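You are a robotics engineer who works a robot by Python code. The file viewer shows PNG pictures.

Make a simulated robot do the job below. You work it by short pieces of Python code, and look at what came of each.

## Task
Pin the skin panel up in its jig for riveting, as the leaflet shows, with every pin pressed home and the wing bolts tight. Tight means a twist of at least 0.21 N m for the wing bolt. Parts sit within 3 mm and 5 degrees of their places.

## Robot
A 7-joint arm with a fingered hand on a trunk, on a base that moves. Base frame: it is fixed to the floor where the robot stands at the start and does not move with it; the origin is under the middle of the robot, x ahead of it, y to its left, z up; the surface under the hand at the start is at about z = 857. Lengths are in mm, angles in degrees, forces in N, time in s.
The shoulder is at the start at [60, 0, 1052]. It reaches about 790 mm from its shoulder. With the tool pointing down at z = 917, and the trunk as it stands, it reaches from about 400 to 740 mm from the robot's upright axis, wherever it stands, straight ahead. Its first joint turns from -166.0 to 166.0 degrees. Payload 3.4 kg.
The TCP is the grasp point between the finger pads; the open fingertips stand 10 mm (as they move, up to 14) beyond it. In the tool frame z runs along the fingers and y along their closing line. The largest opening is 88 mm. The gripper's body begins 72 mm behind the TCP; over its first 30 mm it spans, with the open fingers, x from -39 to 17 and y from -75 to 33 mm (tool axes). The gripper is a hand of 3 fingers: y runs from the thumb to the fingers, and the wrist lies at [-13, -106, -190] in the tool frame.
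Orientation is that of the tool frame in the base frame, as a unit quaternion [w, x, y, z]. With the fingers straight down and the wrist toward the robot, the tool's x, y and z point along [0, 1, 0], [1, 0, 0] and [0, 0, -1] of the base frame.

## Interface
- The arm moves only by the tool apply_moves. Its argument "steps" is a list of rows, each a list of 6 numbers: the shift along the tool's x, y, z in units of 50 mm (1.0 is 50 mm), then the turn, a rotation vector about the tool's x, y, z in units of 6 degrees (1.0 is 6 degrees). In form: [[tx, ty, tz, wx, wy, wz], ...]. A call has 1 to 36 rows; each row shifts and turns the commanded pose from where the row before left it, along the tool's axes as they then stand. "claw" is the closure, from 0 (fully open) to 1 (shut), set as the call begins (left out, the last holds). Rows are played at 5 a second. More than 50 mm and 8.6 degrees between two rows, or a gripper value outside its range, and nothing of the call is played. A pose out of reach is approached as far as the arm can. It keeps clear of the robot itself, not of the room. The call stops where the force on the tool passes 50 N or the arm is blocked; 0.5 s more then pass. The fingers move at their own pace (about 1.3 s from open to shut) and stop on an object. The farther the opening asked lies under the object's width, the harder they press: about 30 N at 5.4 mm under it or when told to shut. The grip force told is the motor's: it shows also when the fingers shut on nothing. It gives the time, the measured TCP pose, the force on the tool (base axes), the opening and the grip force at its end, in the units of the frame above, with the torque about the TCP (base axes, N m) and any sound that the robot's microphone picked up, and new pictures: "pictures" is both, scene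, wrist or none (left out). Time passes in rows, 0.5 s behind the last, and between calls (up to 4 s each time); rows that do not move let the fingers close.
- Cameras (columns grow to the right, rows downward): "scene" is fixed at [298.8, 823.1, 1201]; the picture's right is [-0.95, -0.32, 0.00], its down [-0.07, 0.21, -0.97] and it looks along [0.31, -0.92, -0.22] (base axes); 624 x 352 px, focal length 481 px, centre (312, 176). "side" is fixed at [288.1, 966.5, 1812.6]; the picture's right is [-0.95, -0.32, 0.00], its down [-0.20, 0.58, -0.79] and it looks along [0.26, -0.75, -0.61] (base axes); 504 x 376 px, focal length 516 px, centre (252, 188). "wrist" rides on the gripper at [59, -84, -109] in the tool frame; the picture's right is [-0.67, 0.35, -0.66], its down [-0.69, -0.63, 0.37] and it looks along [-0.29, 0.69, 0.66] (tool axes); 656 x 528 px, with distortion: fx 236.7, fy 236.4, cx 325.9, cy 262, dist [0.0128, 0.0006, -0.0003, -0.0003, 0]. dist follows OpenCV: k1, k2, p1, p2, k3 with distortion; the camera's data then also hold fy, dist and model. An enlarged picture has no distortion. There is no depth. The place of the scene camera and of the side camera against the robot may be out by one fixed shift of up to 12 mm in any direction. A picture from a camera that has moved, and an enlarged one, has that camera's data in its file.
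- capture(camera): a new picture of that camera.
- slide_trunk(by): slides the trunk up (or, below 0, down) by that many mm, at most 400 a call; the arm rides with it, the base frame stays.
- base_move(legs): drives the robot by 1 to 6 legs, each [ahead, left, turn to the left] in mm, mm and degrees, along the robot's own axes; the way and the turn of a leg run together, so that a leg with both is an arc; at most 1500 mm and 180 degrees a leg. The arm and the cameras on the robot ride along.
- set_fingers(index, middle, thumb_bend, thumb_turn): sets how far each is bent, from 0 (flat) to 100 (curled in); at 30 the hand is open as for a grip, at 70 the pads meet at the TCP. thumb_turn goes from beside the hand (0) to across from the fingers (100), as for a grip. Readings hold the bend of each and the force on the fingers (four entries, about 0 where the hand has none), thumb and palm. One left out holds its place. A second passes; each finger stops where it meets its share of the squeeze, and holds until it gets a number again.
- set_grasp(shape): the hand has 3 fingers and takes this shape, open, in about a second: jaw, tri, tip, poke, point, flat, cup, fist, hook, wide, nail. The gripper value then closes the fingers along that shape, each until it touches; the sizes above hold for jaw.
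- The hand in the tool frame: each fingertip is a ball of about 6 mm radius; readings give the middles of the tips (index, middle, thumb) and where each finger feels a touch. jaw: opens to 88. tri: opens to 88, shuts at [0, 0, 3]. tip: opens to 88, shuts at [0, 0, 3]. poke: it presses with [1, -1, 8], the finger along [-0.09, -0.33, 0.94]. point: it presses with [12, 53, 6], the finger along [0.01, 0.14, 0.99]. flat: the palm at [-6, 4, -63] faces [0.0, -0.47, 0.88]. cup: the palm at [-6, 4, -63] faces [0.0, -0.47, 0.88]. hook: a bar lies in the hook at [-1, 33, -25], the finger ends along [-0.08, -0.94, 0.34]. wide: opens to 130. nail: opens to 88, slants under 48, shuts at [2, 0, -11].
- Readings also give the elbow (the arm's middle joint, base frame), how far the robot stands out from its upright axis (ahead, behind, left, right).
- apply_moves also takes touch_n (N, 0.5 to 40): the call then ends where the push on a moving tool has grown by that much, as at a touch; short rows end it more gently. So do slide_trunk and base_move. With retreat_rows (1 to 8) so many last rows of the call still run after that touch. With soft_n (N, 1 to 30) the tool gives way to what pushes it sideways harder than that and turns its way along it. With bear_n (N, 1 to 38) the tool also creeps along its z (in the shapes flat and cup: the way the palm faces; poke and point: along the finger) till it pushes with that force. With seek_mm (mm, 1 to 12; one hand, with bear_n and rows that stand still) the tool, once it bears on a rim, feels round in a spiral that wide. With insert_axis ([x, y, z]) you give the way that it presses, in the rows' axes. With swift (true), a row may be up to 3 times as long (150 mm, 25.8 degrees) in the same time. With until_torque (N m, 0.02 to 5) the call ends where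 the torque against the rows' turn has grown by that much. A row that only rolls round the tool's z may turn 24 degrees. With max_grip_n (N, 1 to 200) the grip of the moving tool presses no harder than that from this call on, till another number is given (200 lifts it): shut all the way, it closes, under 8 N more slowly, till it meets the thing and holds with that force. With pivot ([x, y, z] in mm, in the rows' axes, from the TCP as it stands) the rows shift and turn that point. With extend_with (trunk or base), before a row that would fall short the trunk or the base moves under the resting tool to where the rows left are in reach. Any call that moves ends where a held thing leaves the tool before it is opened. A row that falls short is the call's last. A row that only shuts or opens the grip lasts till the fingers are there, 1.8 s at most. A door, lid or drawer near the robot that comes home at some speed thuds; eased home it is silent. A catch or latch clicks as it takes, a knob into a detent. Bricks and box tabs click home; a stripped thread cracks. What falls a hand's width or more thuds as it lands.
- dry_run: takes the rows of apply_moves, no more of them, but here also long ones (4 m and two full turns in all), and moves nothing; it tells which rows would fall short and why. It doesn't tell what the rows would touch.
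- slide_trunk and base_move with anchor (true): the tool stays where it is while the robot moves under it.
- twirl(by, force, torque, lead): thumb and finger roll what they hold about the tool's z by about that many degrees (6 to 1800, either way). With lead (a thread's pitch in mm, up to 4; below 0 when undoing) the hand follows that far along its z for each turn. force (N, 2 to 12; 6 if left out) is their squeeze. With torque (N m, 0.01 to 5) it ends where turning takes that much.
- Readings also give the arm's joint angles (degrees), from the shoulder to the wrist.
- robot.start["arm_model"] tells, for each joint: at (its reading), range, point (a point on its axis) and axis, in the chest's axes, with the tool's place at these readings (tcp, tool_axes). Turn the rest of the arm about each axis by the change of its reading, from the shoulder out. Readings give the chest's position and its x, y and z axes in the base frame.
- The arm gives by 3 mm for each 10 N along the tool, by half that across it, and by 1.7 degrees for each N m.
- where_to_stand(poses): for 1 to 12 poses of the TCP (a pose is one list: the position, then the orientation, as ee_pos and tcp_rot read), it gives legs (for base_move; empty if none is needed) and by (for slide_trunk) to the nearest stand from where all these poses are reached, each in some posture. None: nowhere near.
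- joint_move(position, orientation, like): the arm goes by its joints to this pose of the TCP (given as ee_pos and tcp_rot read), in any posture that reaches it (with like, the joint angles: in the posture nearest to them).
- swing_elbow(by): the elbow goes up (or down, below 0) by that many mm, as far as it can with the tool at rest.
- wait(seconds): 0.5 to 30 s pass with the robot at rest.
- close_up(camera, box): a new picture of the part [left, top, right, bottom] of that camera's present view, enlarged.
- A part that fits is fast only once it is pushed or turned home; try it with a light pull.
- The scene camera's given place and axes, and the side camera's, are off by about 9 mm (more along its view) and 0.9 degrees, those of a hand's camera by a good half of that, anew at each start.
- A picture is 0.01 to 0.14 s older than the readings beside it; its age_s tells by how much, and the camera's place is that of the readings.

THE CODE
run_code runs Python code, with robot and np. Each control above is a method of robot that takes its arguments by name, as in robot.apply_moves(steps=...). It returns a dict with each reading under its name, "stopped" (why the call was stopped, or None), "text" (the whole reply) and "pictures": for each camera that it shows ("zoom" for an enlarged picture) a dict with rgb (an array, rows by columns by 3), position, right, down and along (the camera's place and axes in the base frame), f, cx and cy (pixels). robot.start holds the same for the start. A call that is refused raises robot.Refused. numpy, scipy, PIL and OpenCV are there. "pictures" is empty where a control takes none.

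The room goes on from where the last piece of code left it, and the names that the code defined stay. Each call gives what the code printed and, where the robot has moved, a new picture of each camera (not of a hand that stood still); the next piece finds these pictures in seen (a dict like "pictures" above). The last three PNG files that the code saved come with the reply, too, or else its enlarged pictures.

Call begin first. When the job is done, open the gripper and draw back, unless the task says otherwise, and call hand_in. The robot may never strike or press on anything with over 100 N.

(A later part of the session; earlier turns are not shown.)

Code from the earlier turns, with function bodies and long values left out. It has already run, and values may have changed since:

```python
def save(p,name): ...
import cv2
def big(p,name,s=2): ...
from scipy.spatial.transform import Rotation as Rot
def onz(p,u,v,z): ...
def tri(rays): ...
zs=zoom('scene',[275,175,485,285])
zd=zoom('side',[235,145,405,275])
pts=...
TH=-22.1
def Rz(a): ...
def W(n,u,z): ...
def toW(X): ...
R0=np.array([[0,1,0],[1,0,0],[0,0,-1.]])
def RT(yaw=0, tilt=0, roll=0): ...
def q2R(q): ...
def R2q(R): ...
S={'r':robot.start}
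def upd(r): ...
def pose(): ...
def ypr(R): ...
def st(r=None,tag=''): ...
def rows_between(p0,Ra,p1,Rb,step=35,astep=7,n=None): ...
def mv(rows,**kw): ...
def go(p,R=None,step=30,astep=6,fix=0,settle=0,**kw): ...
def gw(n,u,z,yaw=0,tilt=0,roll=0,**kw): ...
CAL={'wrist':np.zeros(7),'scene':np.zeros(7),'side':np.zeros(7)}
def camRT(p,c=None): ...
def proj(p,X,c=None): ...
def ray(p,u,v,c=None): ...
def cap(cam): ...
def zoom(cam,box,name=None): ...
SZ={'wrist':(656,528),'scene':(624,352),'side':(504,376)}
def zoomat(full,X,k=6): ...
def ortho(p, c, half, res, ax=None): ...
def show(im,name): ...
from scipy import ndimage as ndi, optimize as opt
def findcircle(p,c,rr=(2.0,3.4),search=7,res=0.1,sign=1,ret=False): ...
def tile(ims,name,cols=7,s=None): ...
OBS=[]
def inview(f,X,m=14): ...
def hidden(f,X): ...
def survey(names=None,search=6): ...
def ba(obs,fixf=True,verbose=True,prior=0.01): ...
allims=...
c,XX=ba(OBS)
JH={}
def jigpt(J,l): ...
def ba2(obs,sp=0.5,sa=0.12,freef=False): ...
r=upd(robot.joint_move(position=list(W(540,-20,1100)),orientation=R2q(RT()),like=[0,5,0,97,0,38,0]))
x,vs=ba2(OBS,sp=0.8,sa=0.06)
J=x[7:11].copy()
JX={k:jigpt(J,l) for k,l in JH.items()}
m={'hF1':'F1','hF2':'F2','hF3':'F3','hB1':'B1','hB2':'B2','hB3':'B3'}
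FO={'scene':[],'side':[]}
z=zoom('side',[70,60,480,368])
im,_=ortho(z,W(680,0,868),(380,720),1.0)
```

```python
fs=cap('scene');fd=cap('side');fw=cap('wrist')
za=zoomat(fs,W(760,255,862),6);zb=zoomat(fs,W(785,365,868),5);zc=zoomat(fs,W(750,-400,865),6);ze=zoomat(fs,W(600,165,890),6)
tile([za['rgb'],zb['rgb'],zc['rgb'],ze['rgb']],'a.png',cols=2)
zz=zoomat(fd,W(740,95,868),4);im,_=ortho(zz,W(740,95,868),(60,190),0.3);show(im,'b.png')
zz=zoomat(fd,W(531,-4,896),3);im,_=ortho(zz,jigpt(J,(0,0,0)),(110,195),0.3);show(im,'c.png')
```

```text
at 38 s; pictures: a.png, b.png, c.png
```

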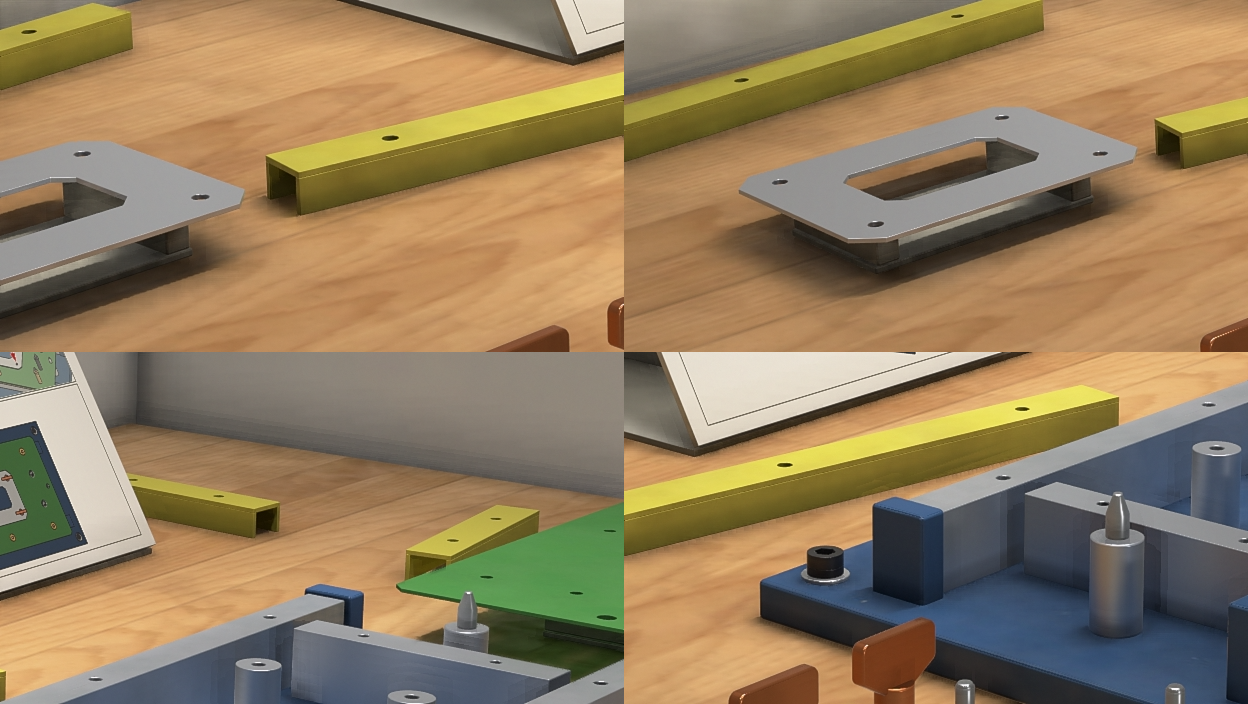

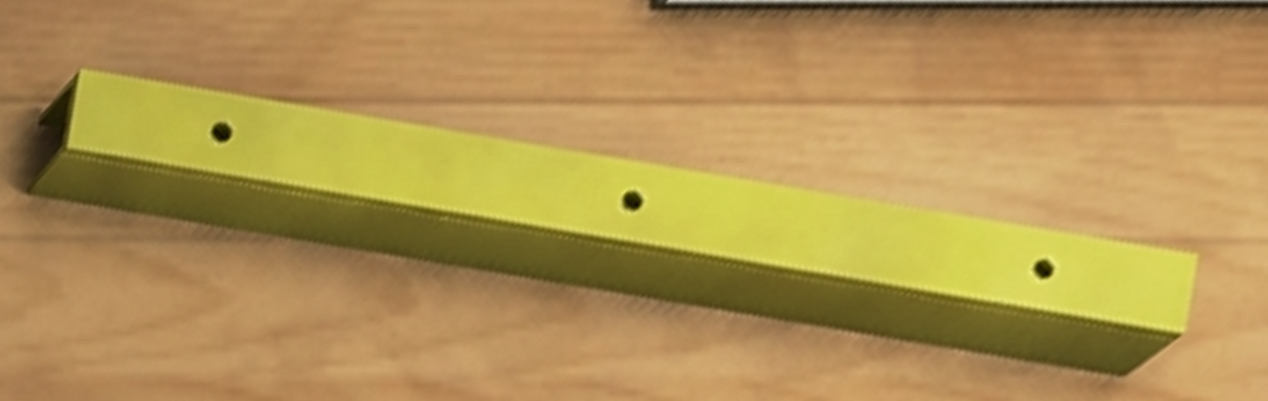

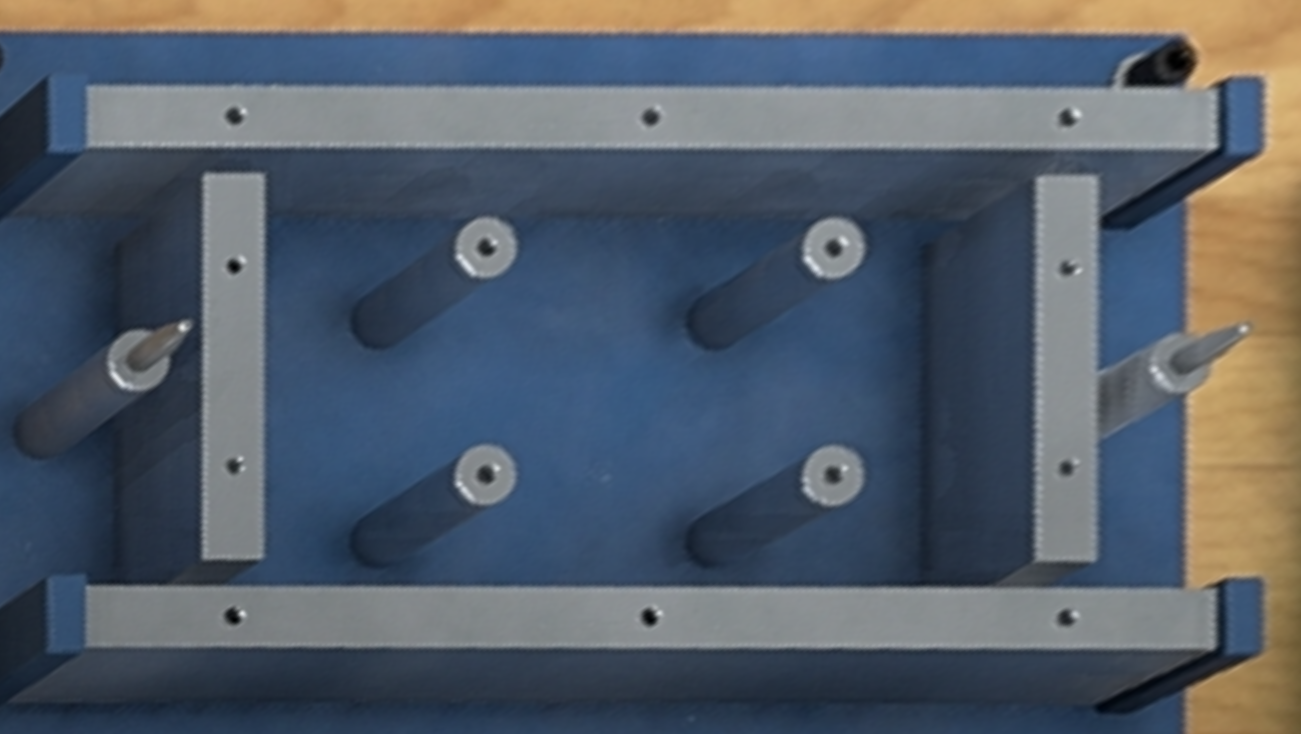

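```python
def sight(targets,search=4,k=4,rr=(2.0,3.4),f=None,minscore=0.35,sign=1):
    f=f or cap('wrist');zs_=[];out={};ims=[]
    for nm,X in targets.items():
        if not inview(f,X) or (f['cam']=='wrist' and hidden(f,X)): continue
        z=None;w,h=SZ[f['cam']]
        for q in zs_:
            u,v=proj(q,X)
            if 60<u<w-60 and 60<v<h-60: z=q
        if z is None: z=zoomat(f,X,k);zs_.append(z)
        d=findcircle(z,X,rr=rr,search=search,sign=sign);d['p']=z
        ok=d['score']>minscore and d['rms']<0.12
        cv2.putText(d['vis'],nm+('' if ok else ' X'),(5,25),0,0.8,(255,0,0),2);ims.append(d['vis'])
        if ok: out[nm]=d
    S['ims']=ims
    return out
def fitshift(obs,targets,fixz=None):
    # shift of the world (as the robot reads it now) against the model
    def res(t):
        o=[]
        for k,d in obs.items():
            oo,dd=ray(d['p'],*d['uv']);v=targets[k]+t-oo;o.append(v-dd*(v@dd))
        o.append([(t[2]-(fixz or 0))*(0.05 if fixz is None else 100)])
        return np.concatenate(o)
    f=opt.least_squares(res,np.zeros(3),loss='soft_l1',f_scale=0.2)
    return f.x,np.sqrt((f.fun**2).sum()/len(obs))
def rel(dn=0,du=0,dz=0,n=1,settle=0,**kw):
    R=pose()[1];d=R.T@W(dn,du,dz)/n/50
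    r=mv([[float(d[0]),float(d[1]),float(d[2]),0,0,0]]*n+[[0]*6]*settle,**kw)
    if r['stopped']: print('STOPPED',r['stopped'])
    return r
gw(580,-50,960,settle=2)
T={k:JX[k] for k in ('p1','p2','p3','p4','B2')}
cmd=np.zeros(3)
for d in [(0,0,0),(0,0,0),(0.5,0,0),(0.5,0,0),(0.5,0,0),(0.5,0,0),(-0.5,0,0),(-0.5,0,0),(-1,0,0),(0,0.5,0),(0,0.5,0),(0,1,0),(0,-.5,0),(0,-.5,0),(0,-1,0),(0,0,-5),(0,0,-5),(0,0,10)]:
    rel(*d,settle=1);cmd+=d
    o=sight(T,k=3);t,e=fitshift(o,T)
    print(cmd,'read',toW(pose()[0])-[580,-50,960],'cam',toW(pose()[0]-t)-[580,-50,960],len(o),round(e,2),ypr(pose()[1]))
```

```text
[0. 0. 0.] read [-0.95 -1.86 -0.2 ] cam [-1.82 -2.72  0.03] 4 0.08 [ 0.08  0.03 -0.16]
[0. 0. 0.] read [-0.95 -1.86 -0.1 ] cam [-1.82 -2.68  0.13] 4 0.07 [ 0.08  0.03 -0.16]
[0.5 0.  0. ] read [-0.95 -1.86 -0.1 ] cam [-1.82 -2.68  0.12] 4 0.07 [ 0.08  0.03 -0.16]
[1. 0. 0.] read [-0.49 -1.13 -0.6 ] cam [-0.52 -0.4   0.06] 4 0.06 [ 0.08  0.03 -0.16]
[1.5 0.  0. ] read [ 0.07 -1.44 -0.9 ] cam [ 0.12 -0.74 -0.23] 4 0.06 [ 0.08  0.03 -0.16]
[2. 0. 0.] read [ 1.39 -1.77 -0.2 ] cam [ 1.04 -1.18  0.37] 4 0.05 [ 0.08  0.03 -0.16]
[1.5 0.  0. ] read [ 0.31 -0.7  -0.4 ] cam [-1.03  0.09  0.37] 4 0.05 [ 0.08  0.03 -0.16]
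[1. 0. 0.] read [ 0.22 -0.74 -0.3 ] cam [-1.27  0.01  0.56] 4 0.05 [ 0.08  0.03 -0.16]
[0. 0. 0.] read [-1.15 -1.08 -1.4 ] cam [-2.41 -0.61 -1.73] 4 0.05 [ 0.08  0.03 -0.16]
[0.  0.5 0. ] read [-1.32 -0.93 -1.5 ] cam [-2.68 -0.43 -1.9 ] 4 0.04 [ 0.08  0.03 -0.16]
[0. 1. 0.] read [-0.69 -0.35 -1.3 ] cam [-0.49 -0.75 -0.52] 4 0.04 [ 0.08  0.03 -0.16]
[0. 2. 0.] read [-1.84  1.13 -0.5 ] cam [-2.35 -0.14  0.32] 4 0.12 [ 0.08  0.03 -0.16]
[0.  1.5 0. ] read [-1.8   1.04 -0.5 ] cam [-2.33 -0.16  0.32] 4 0.12 [ 0.08  0.03 -0.16]
[0. 1. 0.] read [-1.8   1.04 -0.5 ] cam [-2.35 -0.17  0.25] 4 0.11 [ 0.08  0.03 -0.16]
[0. 0. 0.] read [-0.2   0.28 -2.  ] cam [-0.73  1.14 -1.06] 4 0.04 [ 0.08  0.03 -0.16]
[ 0.  0. -5.] read [-0.99 -0.69 -4.7 ] cam [-1.27 -0.18 -4.19] 4 0.08 [ 0.08  0.03 -0.16]
[  0.   0. -10.] read [-0.93 -1.09 -9.9 ] cam [-0.86 -0.15 -8.5 ] 4 0.06 [ 0.08  0.03 -0.16]
[0. 0. 0.] read [-1.56 -1.14 -1.2 ] cam [-1.61 -1.47 -0.86] 4 0.04 [ 0.08  0.03 -0.16]
at 50 s; pictures: scene, wrist, side, 310_zoom.png, 311_zoom.png, 312_zoom.png
```

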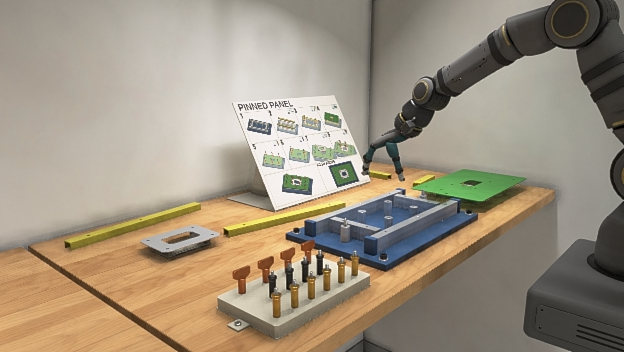

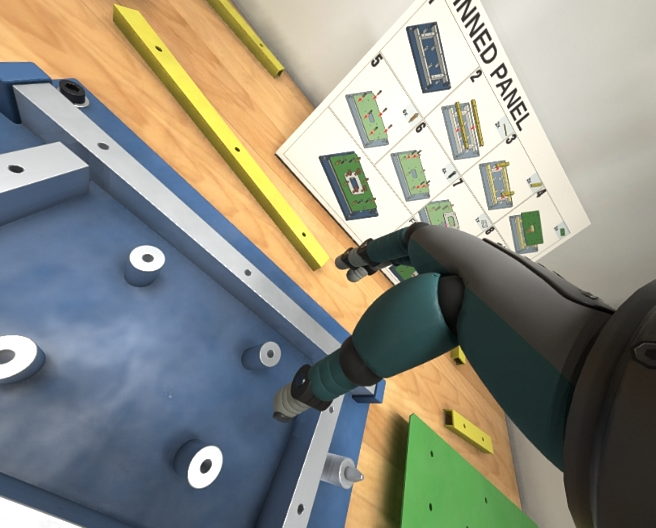

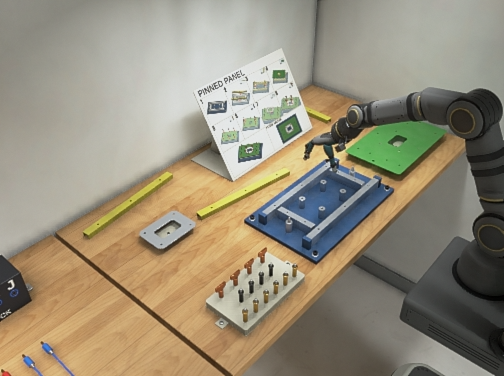

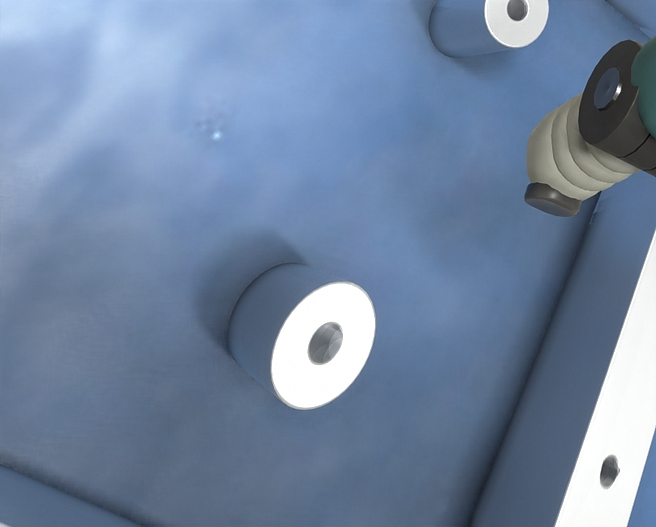

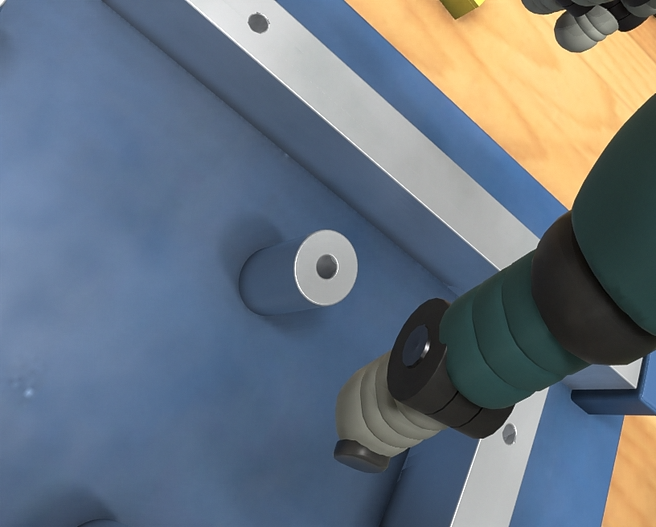

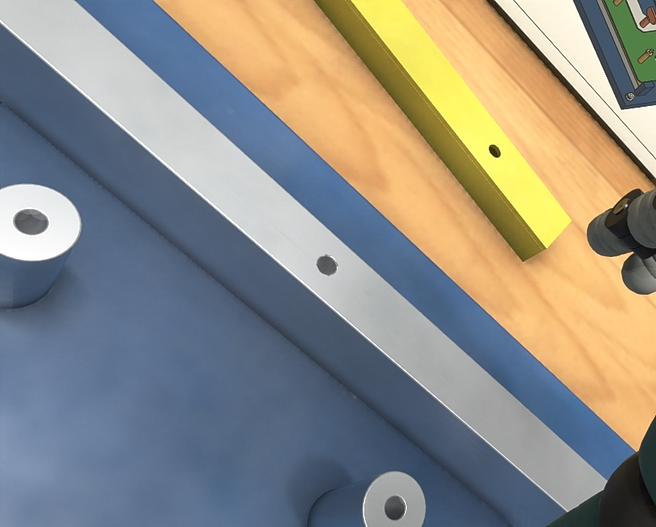

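```python
gw(540,0,1080)
r=upd(robot.slide_trunk(by=-100));st()
gw(540,0,980,settle=1)
def claw(c,n=1,**kw): return mv([[0]*6]*n,claw=float(c),**kw)
fs=cap('scene');ims=[]
for c in (0,0.3,0.5,0.72,0.86,1.0):
    r=claw(c,3);print(c,r['grip_width'],r['fingertips'],r['bend'],r['grasp_force'])
    if c in (0.3,0.72): ims.append(zoomat(fs,pose()[0]+[0,0,25],4)['rgb'])
claw(0.3)
for sh in ('tip','nail'):
    r=upd(robot.set_grasp(shape=sh))
    for c in (0.3,0.6,0.72,0.86,0.95):
        r=claw(c,3);print(sh,c,r['grip_width'],r['fingertips'],r['bend'],r['grasp_force'])
        if c==0.86: ims.append(zoomat(fs,pose()[0]+[0,0,25],4)['rgb'])
r=upd(robot.set_grasp(shape='jaw'));print(r['joint angles'])
tile(ims,'a.png',cols=2)
```

```text
W [542.7   0.7 982.9] ypr [ 0.2 -0.2  0.1] F [ 0.1 -0.1  0.6] M [0.01 0.03 0.  ] w 87.8 gf 0.1 stop: None 
0 87.8 [[5.2, 49.3, 1.9], [-9.3, 49.6, 3.3], [0.3, -49.8, 1.0]] [30.0, 30.0, 30.0, 97.0] 0.1
0.3 60.5 [[5.2, 36.8, 2.8], [-9.5, 37.1, 1.9], [0.9, -37.0, 2.0]] [42.0, 42.0, 43.0, 99.0] 0.0
0.5 43.5 [[5.4, 27.4, 3.0], [-9.3, 27.6, 2.3], [-0.6, -29.8, 2.2]] [50.0, 50.0, 50.0, 100.0] 0.1
0.72 22.9 [[4.7, 18.9, 4.4], [-9.4, 17.6, 2.7], [-0.2, -18.4, 2.1]] [58.0, 59.0, 60.0, 100.0] 0.0
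0.86 9.6 [[3.9, 8.9, 3.0], [-9.4, 10.0, 3.7], [-0.2, -8.1, 1.0]] [68.0, 67.0, 67.0, 100.0] 0.1
1.0 0.0 [[4.3, -1.4, 1.9], [-9.0, 1.0, 1.7], [-1.9, 2.1, -0.5]] [72.0, 72.0, 71.0, 100.0] 30.0
tip 0.3 61.7 [[0.0, 37.7, 3.6], [-7.9, -4.9, -40.1], [-0.3, -36.8, 3.3]] [42.0, 93.0, 40.0, 100.0] 0.1
tip 0.6 34.3 [[0.7, 23.5, 3.6], [-7.0, -3.5, -40.1], [-0.4, -25.6, 2.2]] [54.0, 93.0, 55.0, 100.0] 0.0
tip 0.72 25.4 [[0.1, 18.7, 2.6], [-7.0, -3.5, -40.1], [0.0, -19.3, 2.3]] [59.0, 93.0, 59.0, 100.0] 0.1
tip 0.86 13.8 [[2.0, 11.2, 3.0], [-7.0, -3.5, -40.1], [-0.4, -11.1, 1.9]] [66.0, 93.0, 65.0, 100.0] 0.0
tip 0.95 3.2 [[1.2, 7.8, 4.3], [-8.4, -4.6, -38.4], [0.3, -8.1, 3.0]] [67.0, 93.0, 68.0, 100.0] 0.1
nail 0.3 60.8 [[0.0, 36.5, -3.3], [-6.0, -3.4, -39.4], [-1.0, -35.9, -2.9]] [46.0, 93.0, 38.0, 100.0] 0.0
nail 0.6 34.5 [[1.6, 22.5, -9.5], [-7.5, -3.2, -40.4], [1.4, -23.8, -11.5]] [63.0, 93.0, 42.0, 100.0] 0.1
nail 0.72 24.5 [[1.9, 17.8, -11.6], [-7.5, -3.2, -40.4], [1.4, -18.8, -10.6]] [71.0, 93.0, 50.0, 100.0] 0.1
nail 0.86 11.5 [[3.4, 12.0, -9.6], [-6.7, -2.8, -38.5], [2.3, -12.5, -10.3]] [73.0, 93.0, 50.0, 100.0] 0.0
nail 0.95 4.0 [[2.1, 7.1, -10.8], [-6.7, -2.8, -38.5], [2.4, -9.1, -10.6]] [74.0, 93.0, 50.0, 100.0] 0.0
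[-5.1, 6.9, -7.8, 96.8, 3.6, 39.6, -3.9]
at 80 s; pictures: scene, wrist, side, a.png
```

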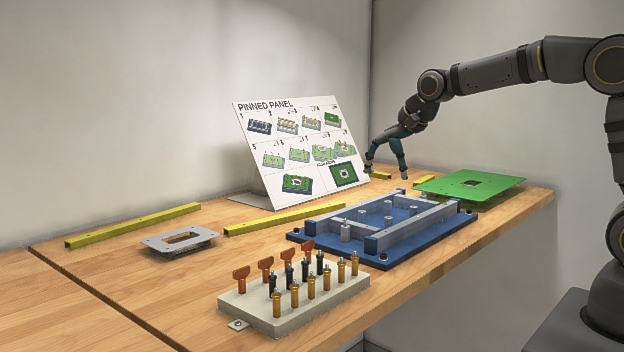

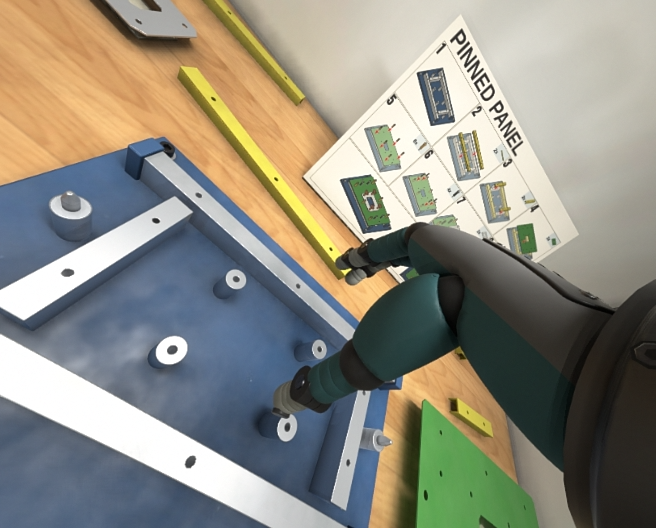

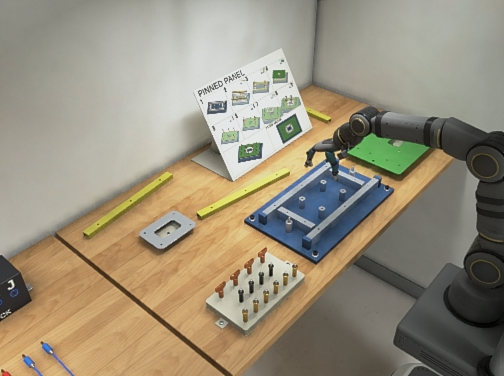

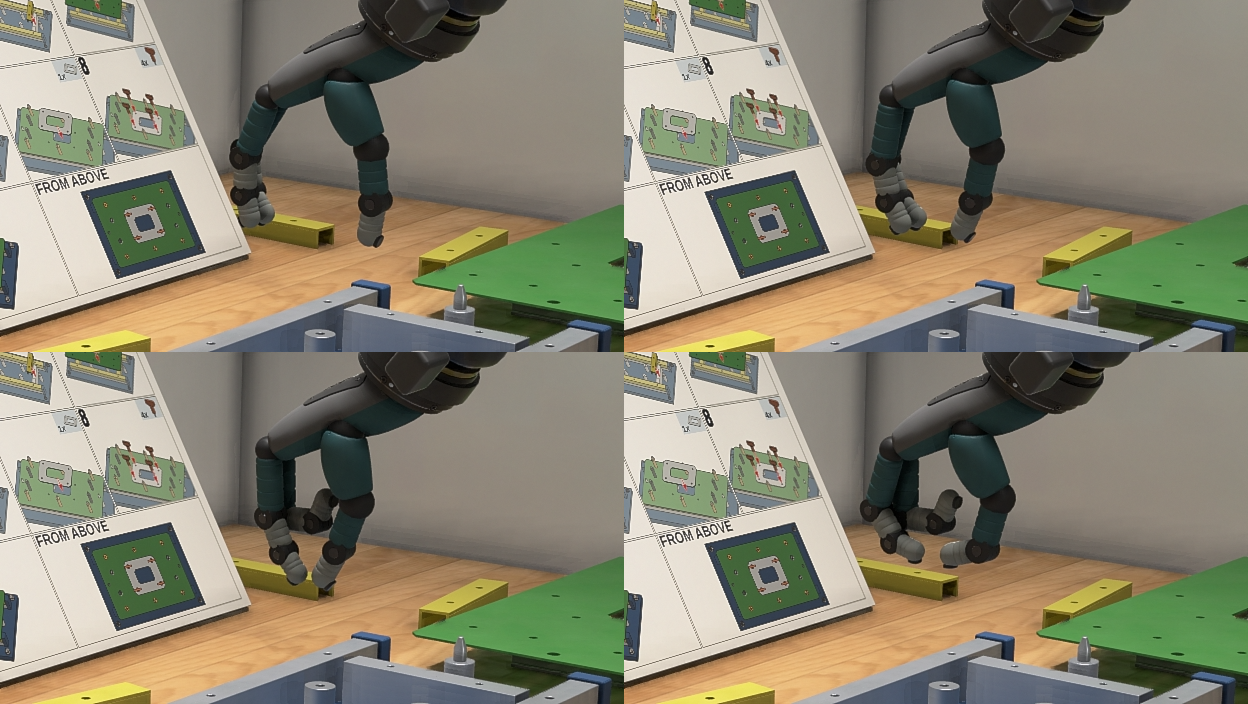

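```python
def basepose():
    x,y,h=S['r']['robot x, y, heading'];w=toW([x,y,0]);return np.array([w[0],w[1],h-TH])
def base_to(n,u,h=0,**kw):
    b=basepose();d=Rz(-b[2])@np.array([n-b[0],u-b[1],0])
    dh=h-b[2]
    legs=[[float(d[0]),float(d[1]),0]]
    if abs(dh)>1.0: legs.append([0,0,float(dh)])
    r=upd(robot.base_move(legs=legs,**kw));print('base',basepose().round(1),r['stopped']);return r
def blank(): show(np.zeros((8,8,3),np.uint8),'z.png')
base_to(80,80)
gw(740,95,930,-9.5,claw=0.45,settle=2);st();print(S['r']['joint angles'])
T={'a':W(760,218,868),'b':W(740,95,868),'c':W(719,-28,868)}
o=sight(T,search=10,k=4);tile(S['ims'],'a.png')
for k,d in o.items(): print(k,toW(d['X']),d['r'])
for cam in ('side','scene'):
    f=cap(cam);o2=sight(T,search=6,k=6,f=f,minscore=0.25)
    for k,d in o2.items(): print(cam,k,toW(d['X']),d['r'])
    S[cam]=o2
for k in T:
    rs=[ray(q[k]['p'],*q[k]['uv']) for q in (o,S['side'],S['scene']) if k in q]
    if len(rs)>1: X,e=tri(rs);print(k,toW(X),np.round(e,2))
```

```text
base [76.1 83.1 -0.2] None
 W [740.2  93.9 928.9] ypr [-9.5 -0.1  0.1] F [-0.4 -0.3  0.3] M [ 0.01 -0.01  0.01] w 48.4 gf 0.1 stop: None 
[-8.6, 37.6, -10.6, 62.9, -0.8, 43.7, 12.2]
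a [760.71 219.59 868.  ] 3.117320519567597
b [740.34  96.78 868.  ] 3.1007450071143303
c [719.98 -25.8  868.  ] 3.068211700736411
side a [760.41 218.69 868.  ] 3.000309814128824
side b [739.89  95.38 868.  ] 3.011463772689165
side c [719.33 -27.98 868.  ] 2.9920232575895387
scene a [760.49 218.4  868.  ] 3.060079128604288
scene b [739.91  95.06 868.  ] 3.036503261088746
a [760.03 219.16 868.51] [0.44 0.09 0.36]
b [739.57  96.25 868.44] [0.93 0.39 0.58]
c [720.85 -29.52 865.65] [0.68 0.68]
at 83 s; pictures: scene, wrist, side, a.png
```

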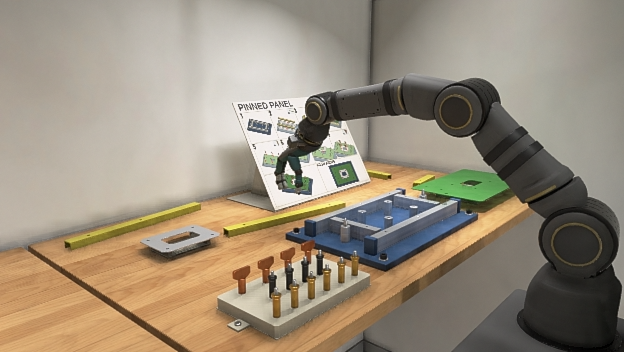

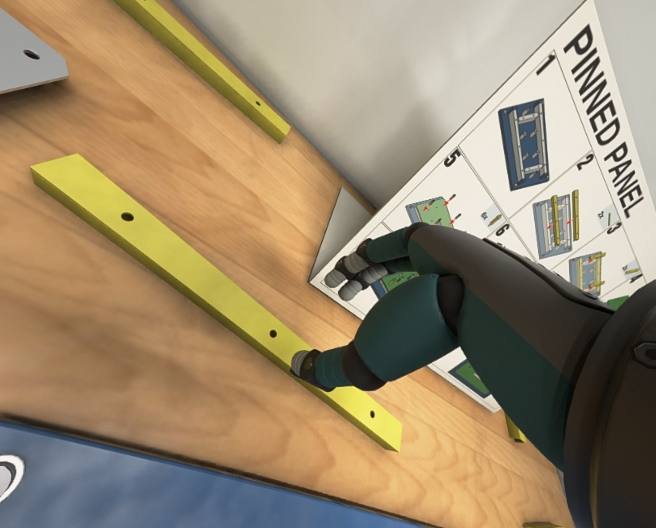

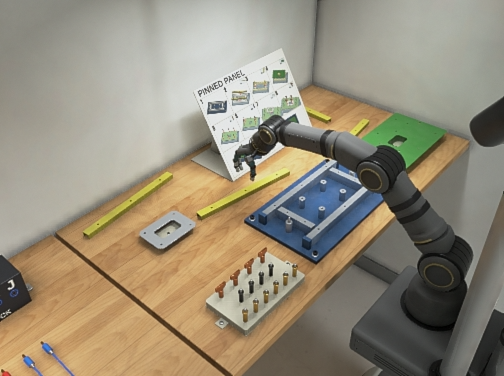

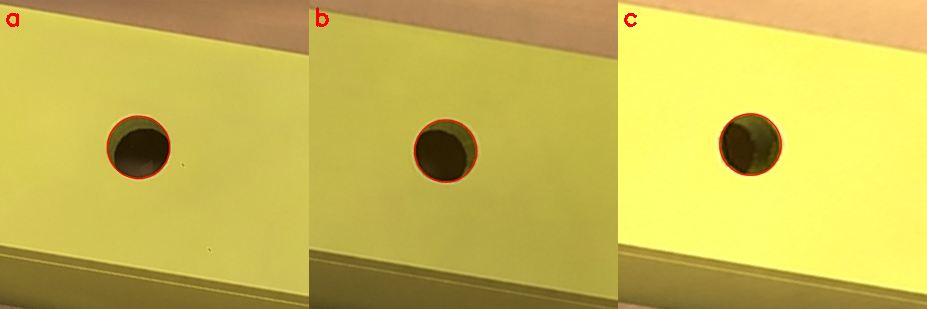

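```python
gw(740.3,96.3,880,-9.45,settle=1);st()
r=rel(dz=-24,n=12,touch_n=3);st();print(r['text'])
```

```text
W [739.4  96.9 880.3] ypr [-9.7  0.1  0.1] F [ 0.   0.2 -0.3] M [ 0.   -0.01  0.  ] w 48.4 gf 0.1 stop: None 
STOPPED stopped in row 12: the force on the tool changed by as much as was asked; the commanded pose now lies on the row's line, as far along as the tool got
 W [740.3  96.4 859.3] ypr [-9.7  0.1  0.1] F [ 0.4 -0.1  1.8] M [ 0.02 -0.01  0.04] w 48.7 gf 0.1 stop: stopped in row 12: the force on the tool changed by as much as was asked; the commanded pose now lies on the row's line, as far along as the tool got 
clock: 87.1
ee_pos: [722.2, -189.2, 859.3]
tcp_rot: [0.0, 0.874, 0.486, 0.001]
ft_force: [0.3, -0.2, 1.8]
moment: [0.01, -0.02, 0.04]
grip_width: 48.7
grasp_force: 0.1
shape: jaw
bend: [48.0, 48.0, 48.0, 100.0]
finger forces: [1.2, 0.3, 0.1, 0.1, 0.0, 0.0]
fingertips: [[5.7, 29.3, 3.4], [-8.0, 30.4, 3.0], [-0.2, -30.7, 3.3]]
touch: [[7.9, 32.2, 10.7], -, -]
joint angles: [-9.5, 41.0, -10.8, 70.5, -1.2, 32.6, 13.9]
elbow: [348.0, -28.1, 1125.9]
joints allow a turn about the tool's z of: [60.0, -60.0]
trunk travel left (down, up): [-427.0, 163.0]
robot x, y, heading: [101.7, 48.2, -22.3]
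stands out: [720.0, 265.0, 279.0, 277.0]
chest position: [101.7, 45.2, 953.6]
chest axes: [[0.926, -0.3776, 0.0001], [0.3776, 0.926, -0.0007], [0.0002, 0.0007, 1.0]]
stopped in row 12: the force on the tool changed by as much as was asked; the commanded pose now lies on the row's line, as far along as the tool got
at 87 s; pictures: scene, wrist, side
```

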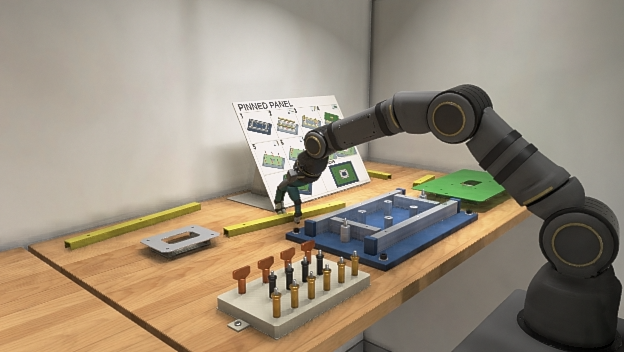

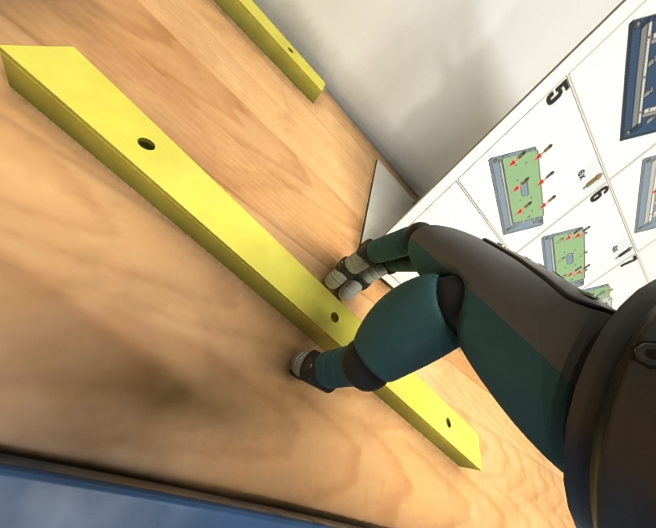

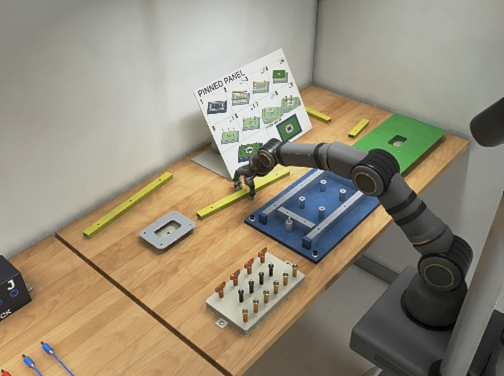

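```python
def fing(r=None):
    r=r or S['r'];print('   tips',r['fingertips'],'ff',r['finger forces'],'touch',r.get('touch'),'bend',r['bend'])
rel(dz=3.5);st()
r=claw(1,5,max_grip_n=20);st();fing()
rel(dz=8,n=2,settle=1);st();fing()
rel(dz=62,n=5,settle=3);st();fing()
```

```text
W [740.6  97.1 862.6] ypr [-9.7 -0.   0. ] F [-0.5 -0.1  0.7] M [-0.01 -0.02  0.04] w 48.8 gf 0.1 stop: None 
 W [740.7  97.1 862.8] ypr [-9.7  0.1  0.1] F [ 0.1 -0.1 -0.4] M [-0.02 -0.01 -0.08] w 15.0 gf 20.2 stop: None 
   tips [[7.2, 13.2, 3.8], [-10.8, 14.1, 3.1], [-0.1, -17.9, 1.7]] ff [13.4, 6.2, 0.1, 0.0, 19.7, 0.0] touch [[7.3, 10.2, 4.3], [-10.2, 10.0, 2.9], [-0.2, -14.4, 2.4]] bend [63.0, 63.0, 60.0, 100.0]
 W [740.2  96.8 871.8] ypr [-9.6  0.1  0.1] F [-0.5  0.2 -1.3] M [ 0.   -0.03  0.01] w 15.2 gf 20.4 stop: None 
   tips [[5.4, 12.9, 3.1], [-8.7, 13.8, 3.6], [-0.7, -17.5, 2.7]] ff [13.6, 5.9, 0.1, 0.0, 19.8, 0.1] touch [[5.0, 9.9, 3.4], [-8.6, 10.1, 2.7], [0.1, -14.6, 1.4]] bend [64.0, 63.0, 60.0, 100.0]
 W [742.1  96.6 933. ] ypr [-9.6  0.1  0.1] F [ 0.1 -0.1 -1.6] M [ 0.01  0.   -0.01] w 15.2 gf 20.2 stop: None 
   tips [[4.9, 12.0, 3.7], [-8.7, 13.8, 3.6], [-0.7, -17.5, 2.7]] ff [13.9, 5.7, 0.1, 0.0, 19.9, 0.0] touch [[5.1, 9.9, 3.0], [-8.5, 9.9, 2.6], [-0.4, -14.6, 2.3]] bend [64.0, 64.0, 60.0, 100.0]
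at 93 s; pictures: scene, wrist, side
```

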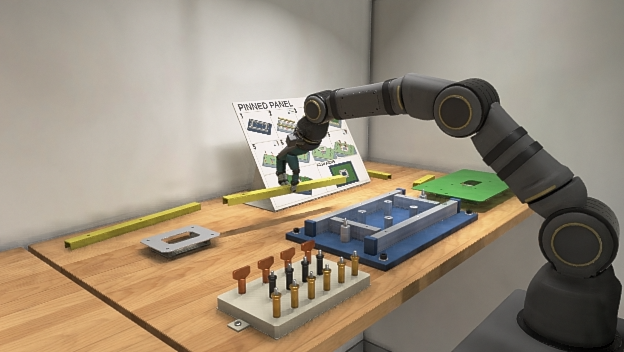

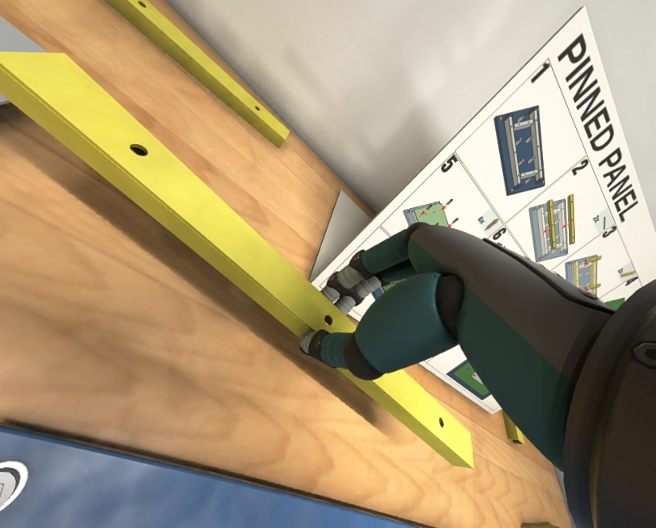

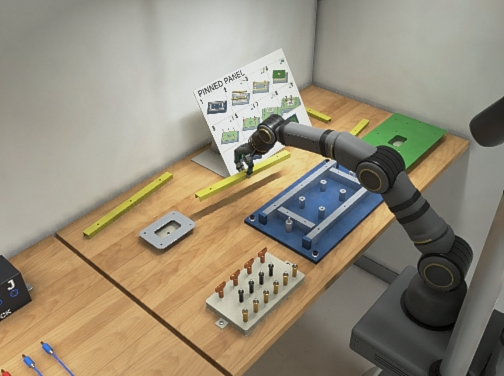

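```python
def fitpose(obs,model,R,t,sr=(5,5,5),stt=10):
    # model points in part frame; pose (R,t) in base frame as the robot reads it now
    def res(x):
        Rr=R@Rot.from_rotvec(np.radians(x[3:])).as_matrix();o=[]
        for k,d in obs.items():
            X=t+x[:3]+Rr@np.asarray(model[k],float)
            oo,dd=ray(d['p'],*d['uv']);v=X-oo;o.append((v-dd*(v@dd))/0.06)
        return np.concatenate(o+[x[:3]/stt,x[3:]/np.array(sr)])
    f=opt.least_squares(res,np.zeros(6),loss='soft_l1',f_scale=2)
    return R@Rot.from_rotvec(np.radians(f.x[3:])).as_matrix(),t+f.x[:3],np.sqrt((f.fun[:-6]**2).sum()/len(obs))*0.06
RJ=Rz(TH+J[3]);tJ=W(*J[:3])
LONG={'a':(0,125,0),'b':(0,0,0),'c':(0,-125,0)}
SHORT={'a':(0,30,0),'c':(0,-30,0)}
H={}
def sethold(model,R,t):
    p,Rt=pose();H.update(model=model,R=Rt.T@R,t=Rt.T@(t-p))
def held(): 
    p,Rt=pose();return Rt@H['R'],p+Rt@H['t']
_hid=hidden
def hidden(f,X): return False if S.get('nohide',True) else _hid(f,X)
def measure_held(f=None,search=4,sr=(3,0.5,3),k=5,rr=(2.6,3.5)):
    R,t=held();T={k_:t+R@np.array(v,float) for k_,v in H['model'].items()}
    o=sight(T,search=search,k=k,f=f,rr=rr)
    R,t,e=fitpose(o,H['model'],R,t,sr=sr,stt=3)
    sethold(H['model'],R,t);print('held',list(o),'t_tool',H['t'],'rms',round(e,3))
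    return R,t
def measure_jig(names,f=None,search=3,k=4,model=None,rr=(2.0,3.4)):
    model=model or JH
    T={n:tJ+RJ@np.array(model[n],float) for n in names}
    f=f or cap('wrist');T={n:X for n,X in T.items() if inview(f,X) and not _hid(f,X)}
    o=sight(T,search=search,k=k,f=f,rr=rr)
    R,t,e=fitpose(o,model,RJ,tJ,sr=(0.1,0.1,0.15),stt=1.5)
    print('jig',list(o),'shift',toW(t-tJ),'rot',np.degrees(Rot.from_matrix(RJ.T@R).as_rotvec()),'rms',round(e,3))
    return R,t
def relpose(Rp,tp,Rj,tj): return Rj.T@(tp-tj),np.degrees(Rot.from_matrix(Rj.T@Rp).as_rotvec())
p,Rt=pose();sethold(LONG,Rz(TH-9.5),p+Rt@np.array([-1,-2.3,-5.2]))
measure_held();ims=S['ims']
def place_pose(l,rv=(0,0,0),Rj=None,tj=None):
    Rj=RJ if Rj is None else Rj;tj=tJ if tj is None else tj
    Rp=Rj@Rot.from_rotvec(np.radians(rv)).as_matrix();tp=tj+Rj@np.array(l,float)
    Rt=Rp@H['R'].T;return tp-Rt@H['t'],Rt
gw(640,80,960,0)
base_to(-30,0)
go(*place_pose((-75,0,45)),settle=2);st()
f=cap('wrist');Rp,tp=measure_held(f);ims+=S['ims'];Rj,tj=measure_jig(JH,f);ims+=S['ims']
print(relpose(Rp,tp,Rj,tj));tile(ims,'a.png',s=0.6)
```

```text
held ['a', 'b'] t_tool [-0.45 -4.18 -3.71] rms 0.001
base [-32.4  -3.2  -0.4] None
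 W [461.4  -2.7 938.8] ypr [-0.5  0.2  0. ] F [-0.6 -0.8 -1.7] M [-0.01 -0.02  0.01] w 15.4 gf 19.7 stop: None 
held ['b'] t_tool [-1.6  -3.14 -5.18] rms 0.001
jig ['F2', 'F3', 'B1', 'B2', 'sL1', 'sL2', 'p2'] shift [ 0.13 -0.11 -1.78] rot [0.01 0.03 0.02] rms 0.052
(array([-73.5 ,  -0.2 ,  49.16]), array([-0.02, -0.13, -0.06]))
at 98 s; pictures: scene, wrist, side, a.png
```

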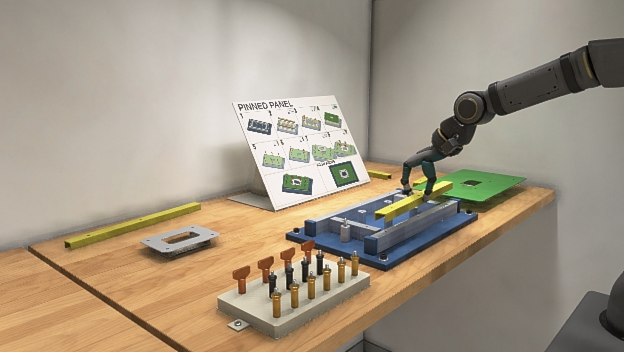

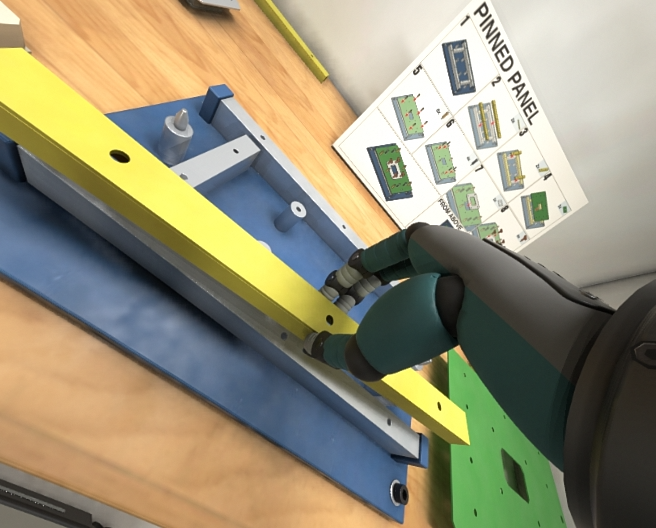

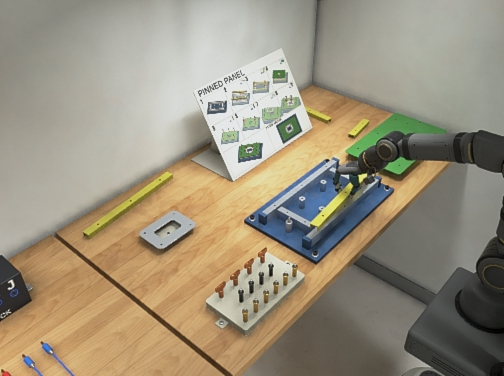

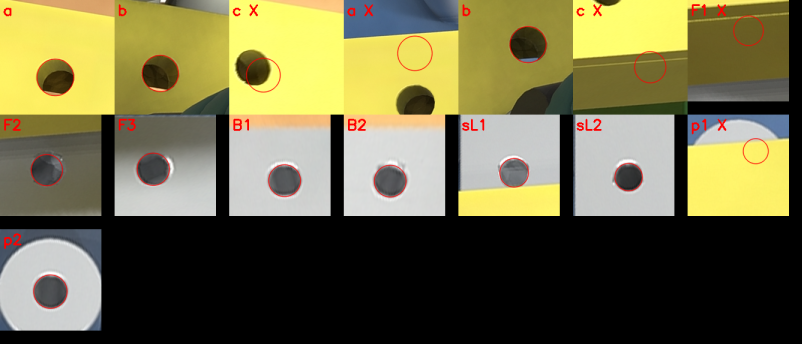

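```python
fing()
Rp,tp=measure_held(f,search=16,sr=(3,2,6));ims=S['ims'];Rp,tp=measure_held(f);ims+=S['ims']
print(relpose(Rp,tp,Rj,tj));tile(ims,'a.png',s=0.4)
print(np.degrees(Rot.from_matrix(R0@H['R']).as_rotvec()))
```

```text
tips [[5.9, 11.5, 3.9], [-8.8, 14.0, 3.3], [-1.7, -17.3, 1.8]] ff [12.8, 8.0, 0.0, 0.0, 21.0, 0.1] touch [[6.0, 9.2, 3.4], [-9.8, 11.6, 2.7], [-0.9, -13.7, 1.5]] bend [64.0, 63.0, 60.0, 100.0]
held ['a', 'b'] t_tool [-1.79 -2.97 -4.89] rms 0.0
held ['a', 'b'] t_tool [-1.78 -2.96 -4.89] rms 0.0
(array([-73.32,  -0.39,  48.87]), array([-1.19, -0.14,  3.62]))
[-1.21  0.04  4.  ]
at 98 s; pictures: a.png
```

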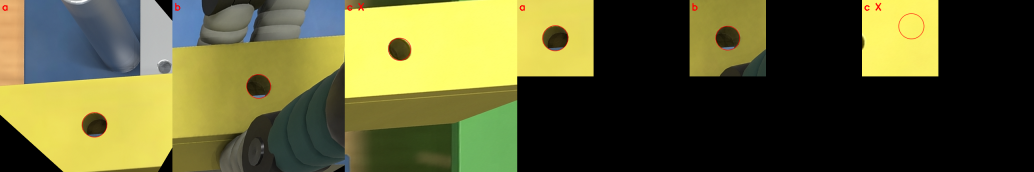

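```python
def sight(targets,search=4,k=4,rr=(2.0,3.4),f=None,minscore=0.3,sign=1,maxrms=None):
    maxrms=maxrms or (0.3 if search>6 else 0.14)
    f=f or cap('wrist');zs_=[];out={};ims=[]
    for nm,X in targets.items():
        if not inview(f,X): continue
        z=None;w,h=SZ[f['cam']]
        for q in zs_:
            u,v=proj(q,X)
            if 70<u<w-70 and 70<v<h-70: z=q
        if z is None: z=zoomat(f,X,k);zs_.append(z)
        d=findcircle(z,X,rr=rr,search=search,sign=sign);d['p']=z
        ok=d['score']>minscore and d['rms']<maxrms
        cv2.putText(d['vis'],nm+('' if ok else ' X'),(5,25),0,0.8,(255,0,0),2);ims.append(cv2.resize(d['vis'],(130,130),interpolation=cv2.INTER_AREA))
        if ok: out[nm]=d
    S['ims']=ims
    return out
Rp,tp=measure_held(f,search=16,sr=(6,2,6));ims=S['ims'];Rp,tp=measure_held(f);ims+=S['ims']
print(relpose(Rp,tp,Rj,tj))
T={k_:tp+Rp@np.array(v,float) for k_,v in LONG.items()}
oa=sight(T,f=cap('side'),k=6,search=5,rr=(2.6,3.5));ims+=S['ims'];ob=sight(T,f=cap('scene'),k=6,search=7,rr=(2.6,3.5));ims+=S['ims']
for k in T:
    if k in oa and k in ob: X,e=tri([ray(q[k]['p'],*q[k]['uv']) for q in (oa,ob)]);print(k,RJ.T@(X-tJ),np.round(e,2),Rj.T@(T[k]-tj))
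tile(ims,'a.png',cols=6)
z=zoomat(fs,tp,3);save(z,'b.png')
```

```text
held ['a', 'b', 'c'] t_tool [-3.16 -1.29 -2.65] rms 0.014
held ['a', 'b', 'c'] t_tool [-3.12 -1.25 -2.63] rms 0.01
(array([-71.61,  -1.74,  46.61]), array([ 1.14, -0.05,  5.25]))
a [-83.03 122.53  48.86] [0.04 0.04] [-83.04 122.71  49.09]
at 98 s; pictures: a.png, b.png
```

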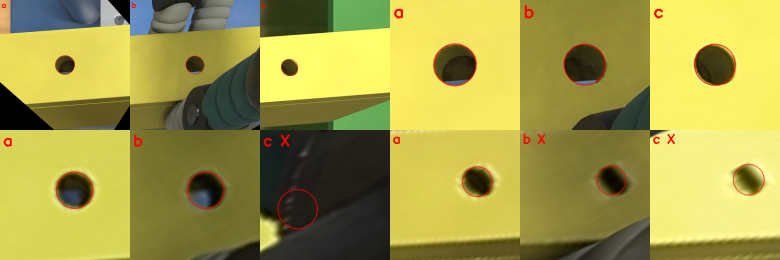

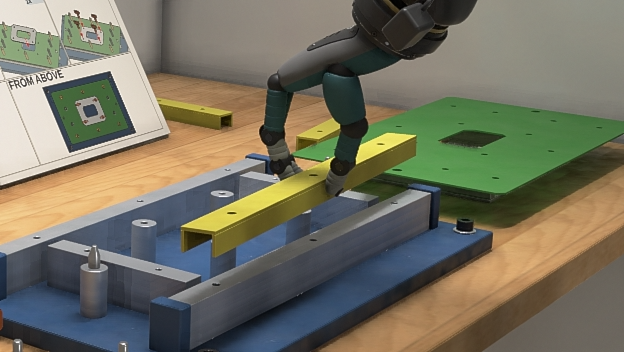

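```python
def drawl(p,segs,s=2,col=(255,0,0),im=None):
    if im is None: im=cv2.resize(p['rgb'],None,fx=s,fy=s,interpolation=cv2.INTER_CUBIC)
    for a,b in segs:
        uv=(proj(p,np.array([a,b]))+.5)*s-.5
        if np.abs(uv).max()<1e5: cv2.line(im,tuple(int(v) for v in uv[0]*16),tuple(int(v) for v in uv[1]*16),col,1,cv2.LINE_AA,4)
    return im
def chan_segs(R,t,L=340,h=18,w=24):
    sg=[];P_=lambda *a:t+R@np.array(a,float)
    for s in (-1,1):
        sg+=[(P_(s*w/2,-L/2,0),P_(s*w/2,L/2,0)),(P_(s*w/2,-L/2,-h),P_(s*w/2,L/2,-h)),(P_(-w/2,s*L/2,0),P_(w/2,s*L/2,0))]
        for q in (-1,1): sg.append((P_(s*w/2,q*L/2,0),P_(s*w/2,q*L/2,-h)))
    return sg
go(*place_pose((-75,0,30)),step=5,astep=0.7,settle=2);st();fing()
f=cap('wrist');Rp,tp=measure_held(f,search=7,sr=(6,2,6));Rj,tj=measure_jig(JH,f);print(relpose(Rp,tp,Rj,tj))
Rt_=RJ@Rj.T@Rp;tt_=tJ+RJ@Rj.T@(tp-tj)
z=zoomat(fs,tt_+Rt_@[0,160,-15],6);show(drawl(z,chan_segs(Rt_,tt_)),'a.png')
```

```text
W [458.2  -0.7 924.7] ypr [-5.9 -0.1 -1. ] F [ 0.2 -0.2 -1.7] M [-0.03  0.02  0.  ] w 15.0 gf 19.9 stop: None 
   tips [[5.4, 12.3, 4.2], [-9.3, 13.4, 2.4], [1.0, -18.1, 2.3]] ff [13.5, 5.9, 0.1, 0.0, 19.5, 0.1] touch [[4.9, 9.4, 3.2], [-8.8, 9.4, 3.5], [1.9, -13.6, 2.2]] bend [64.0, 64.0, 59.0, 100.0]
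held ['b'] t_tool [-0.99 -0.52 -1.9 ] rms 0.001
jig ['F1', 'B1', 'B2', 'sL2', 'p2'] shift [ 0.98  0.54 -0.58] rot [-0.    0.02  0.06] rms 0.033
(array([-74.99,   1.92,  30.62]), array([ 0.12,  0.24, -0.21]))
at 100 s; pictures: scene, wrist, side, a.png
```

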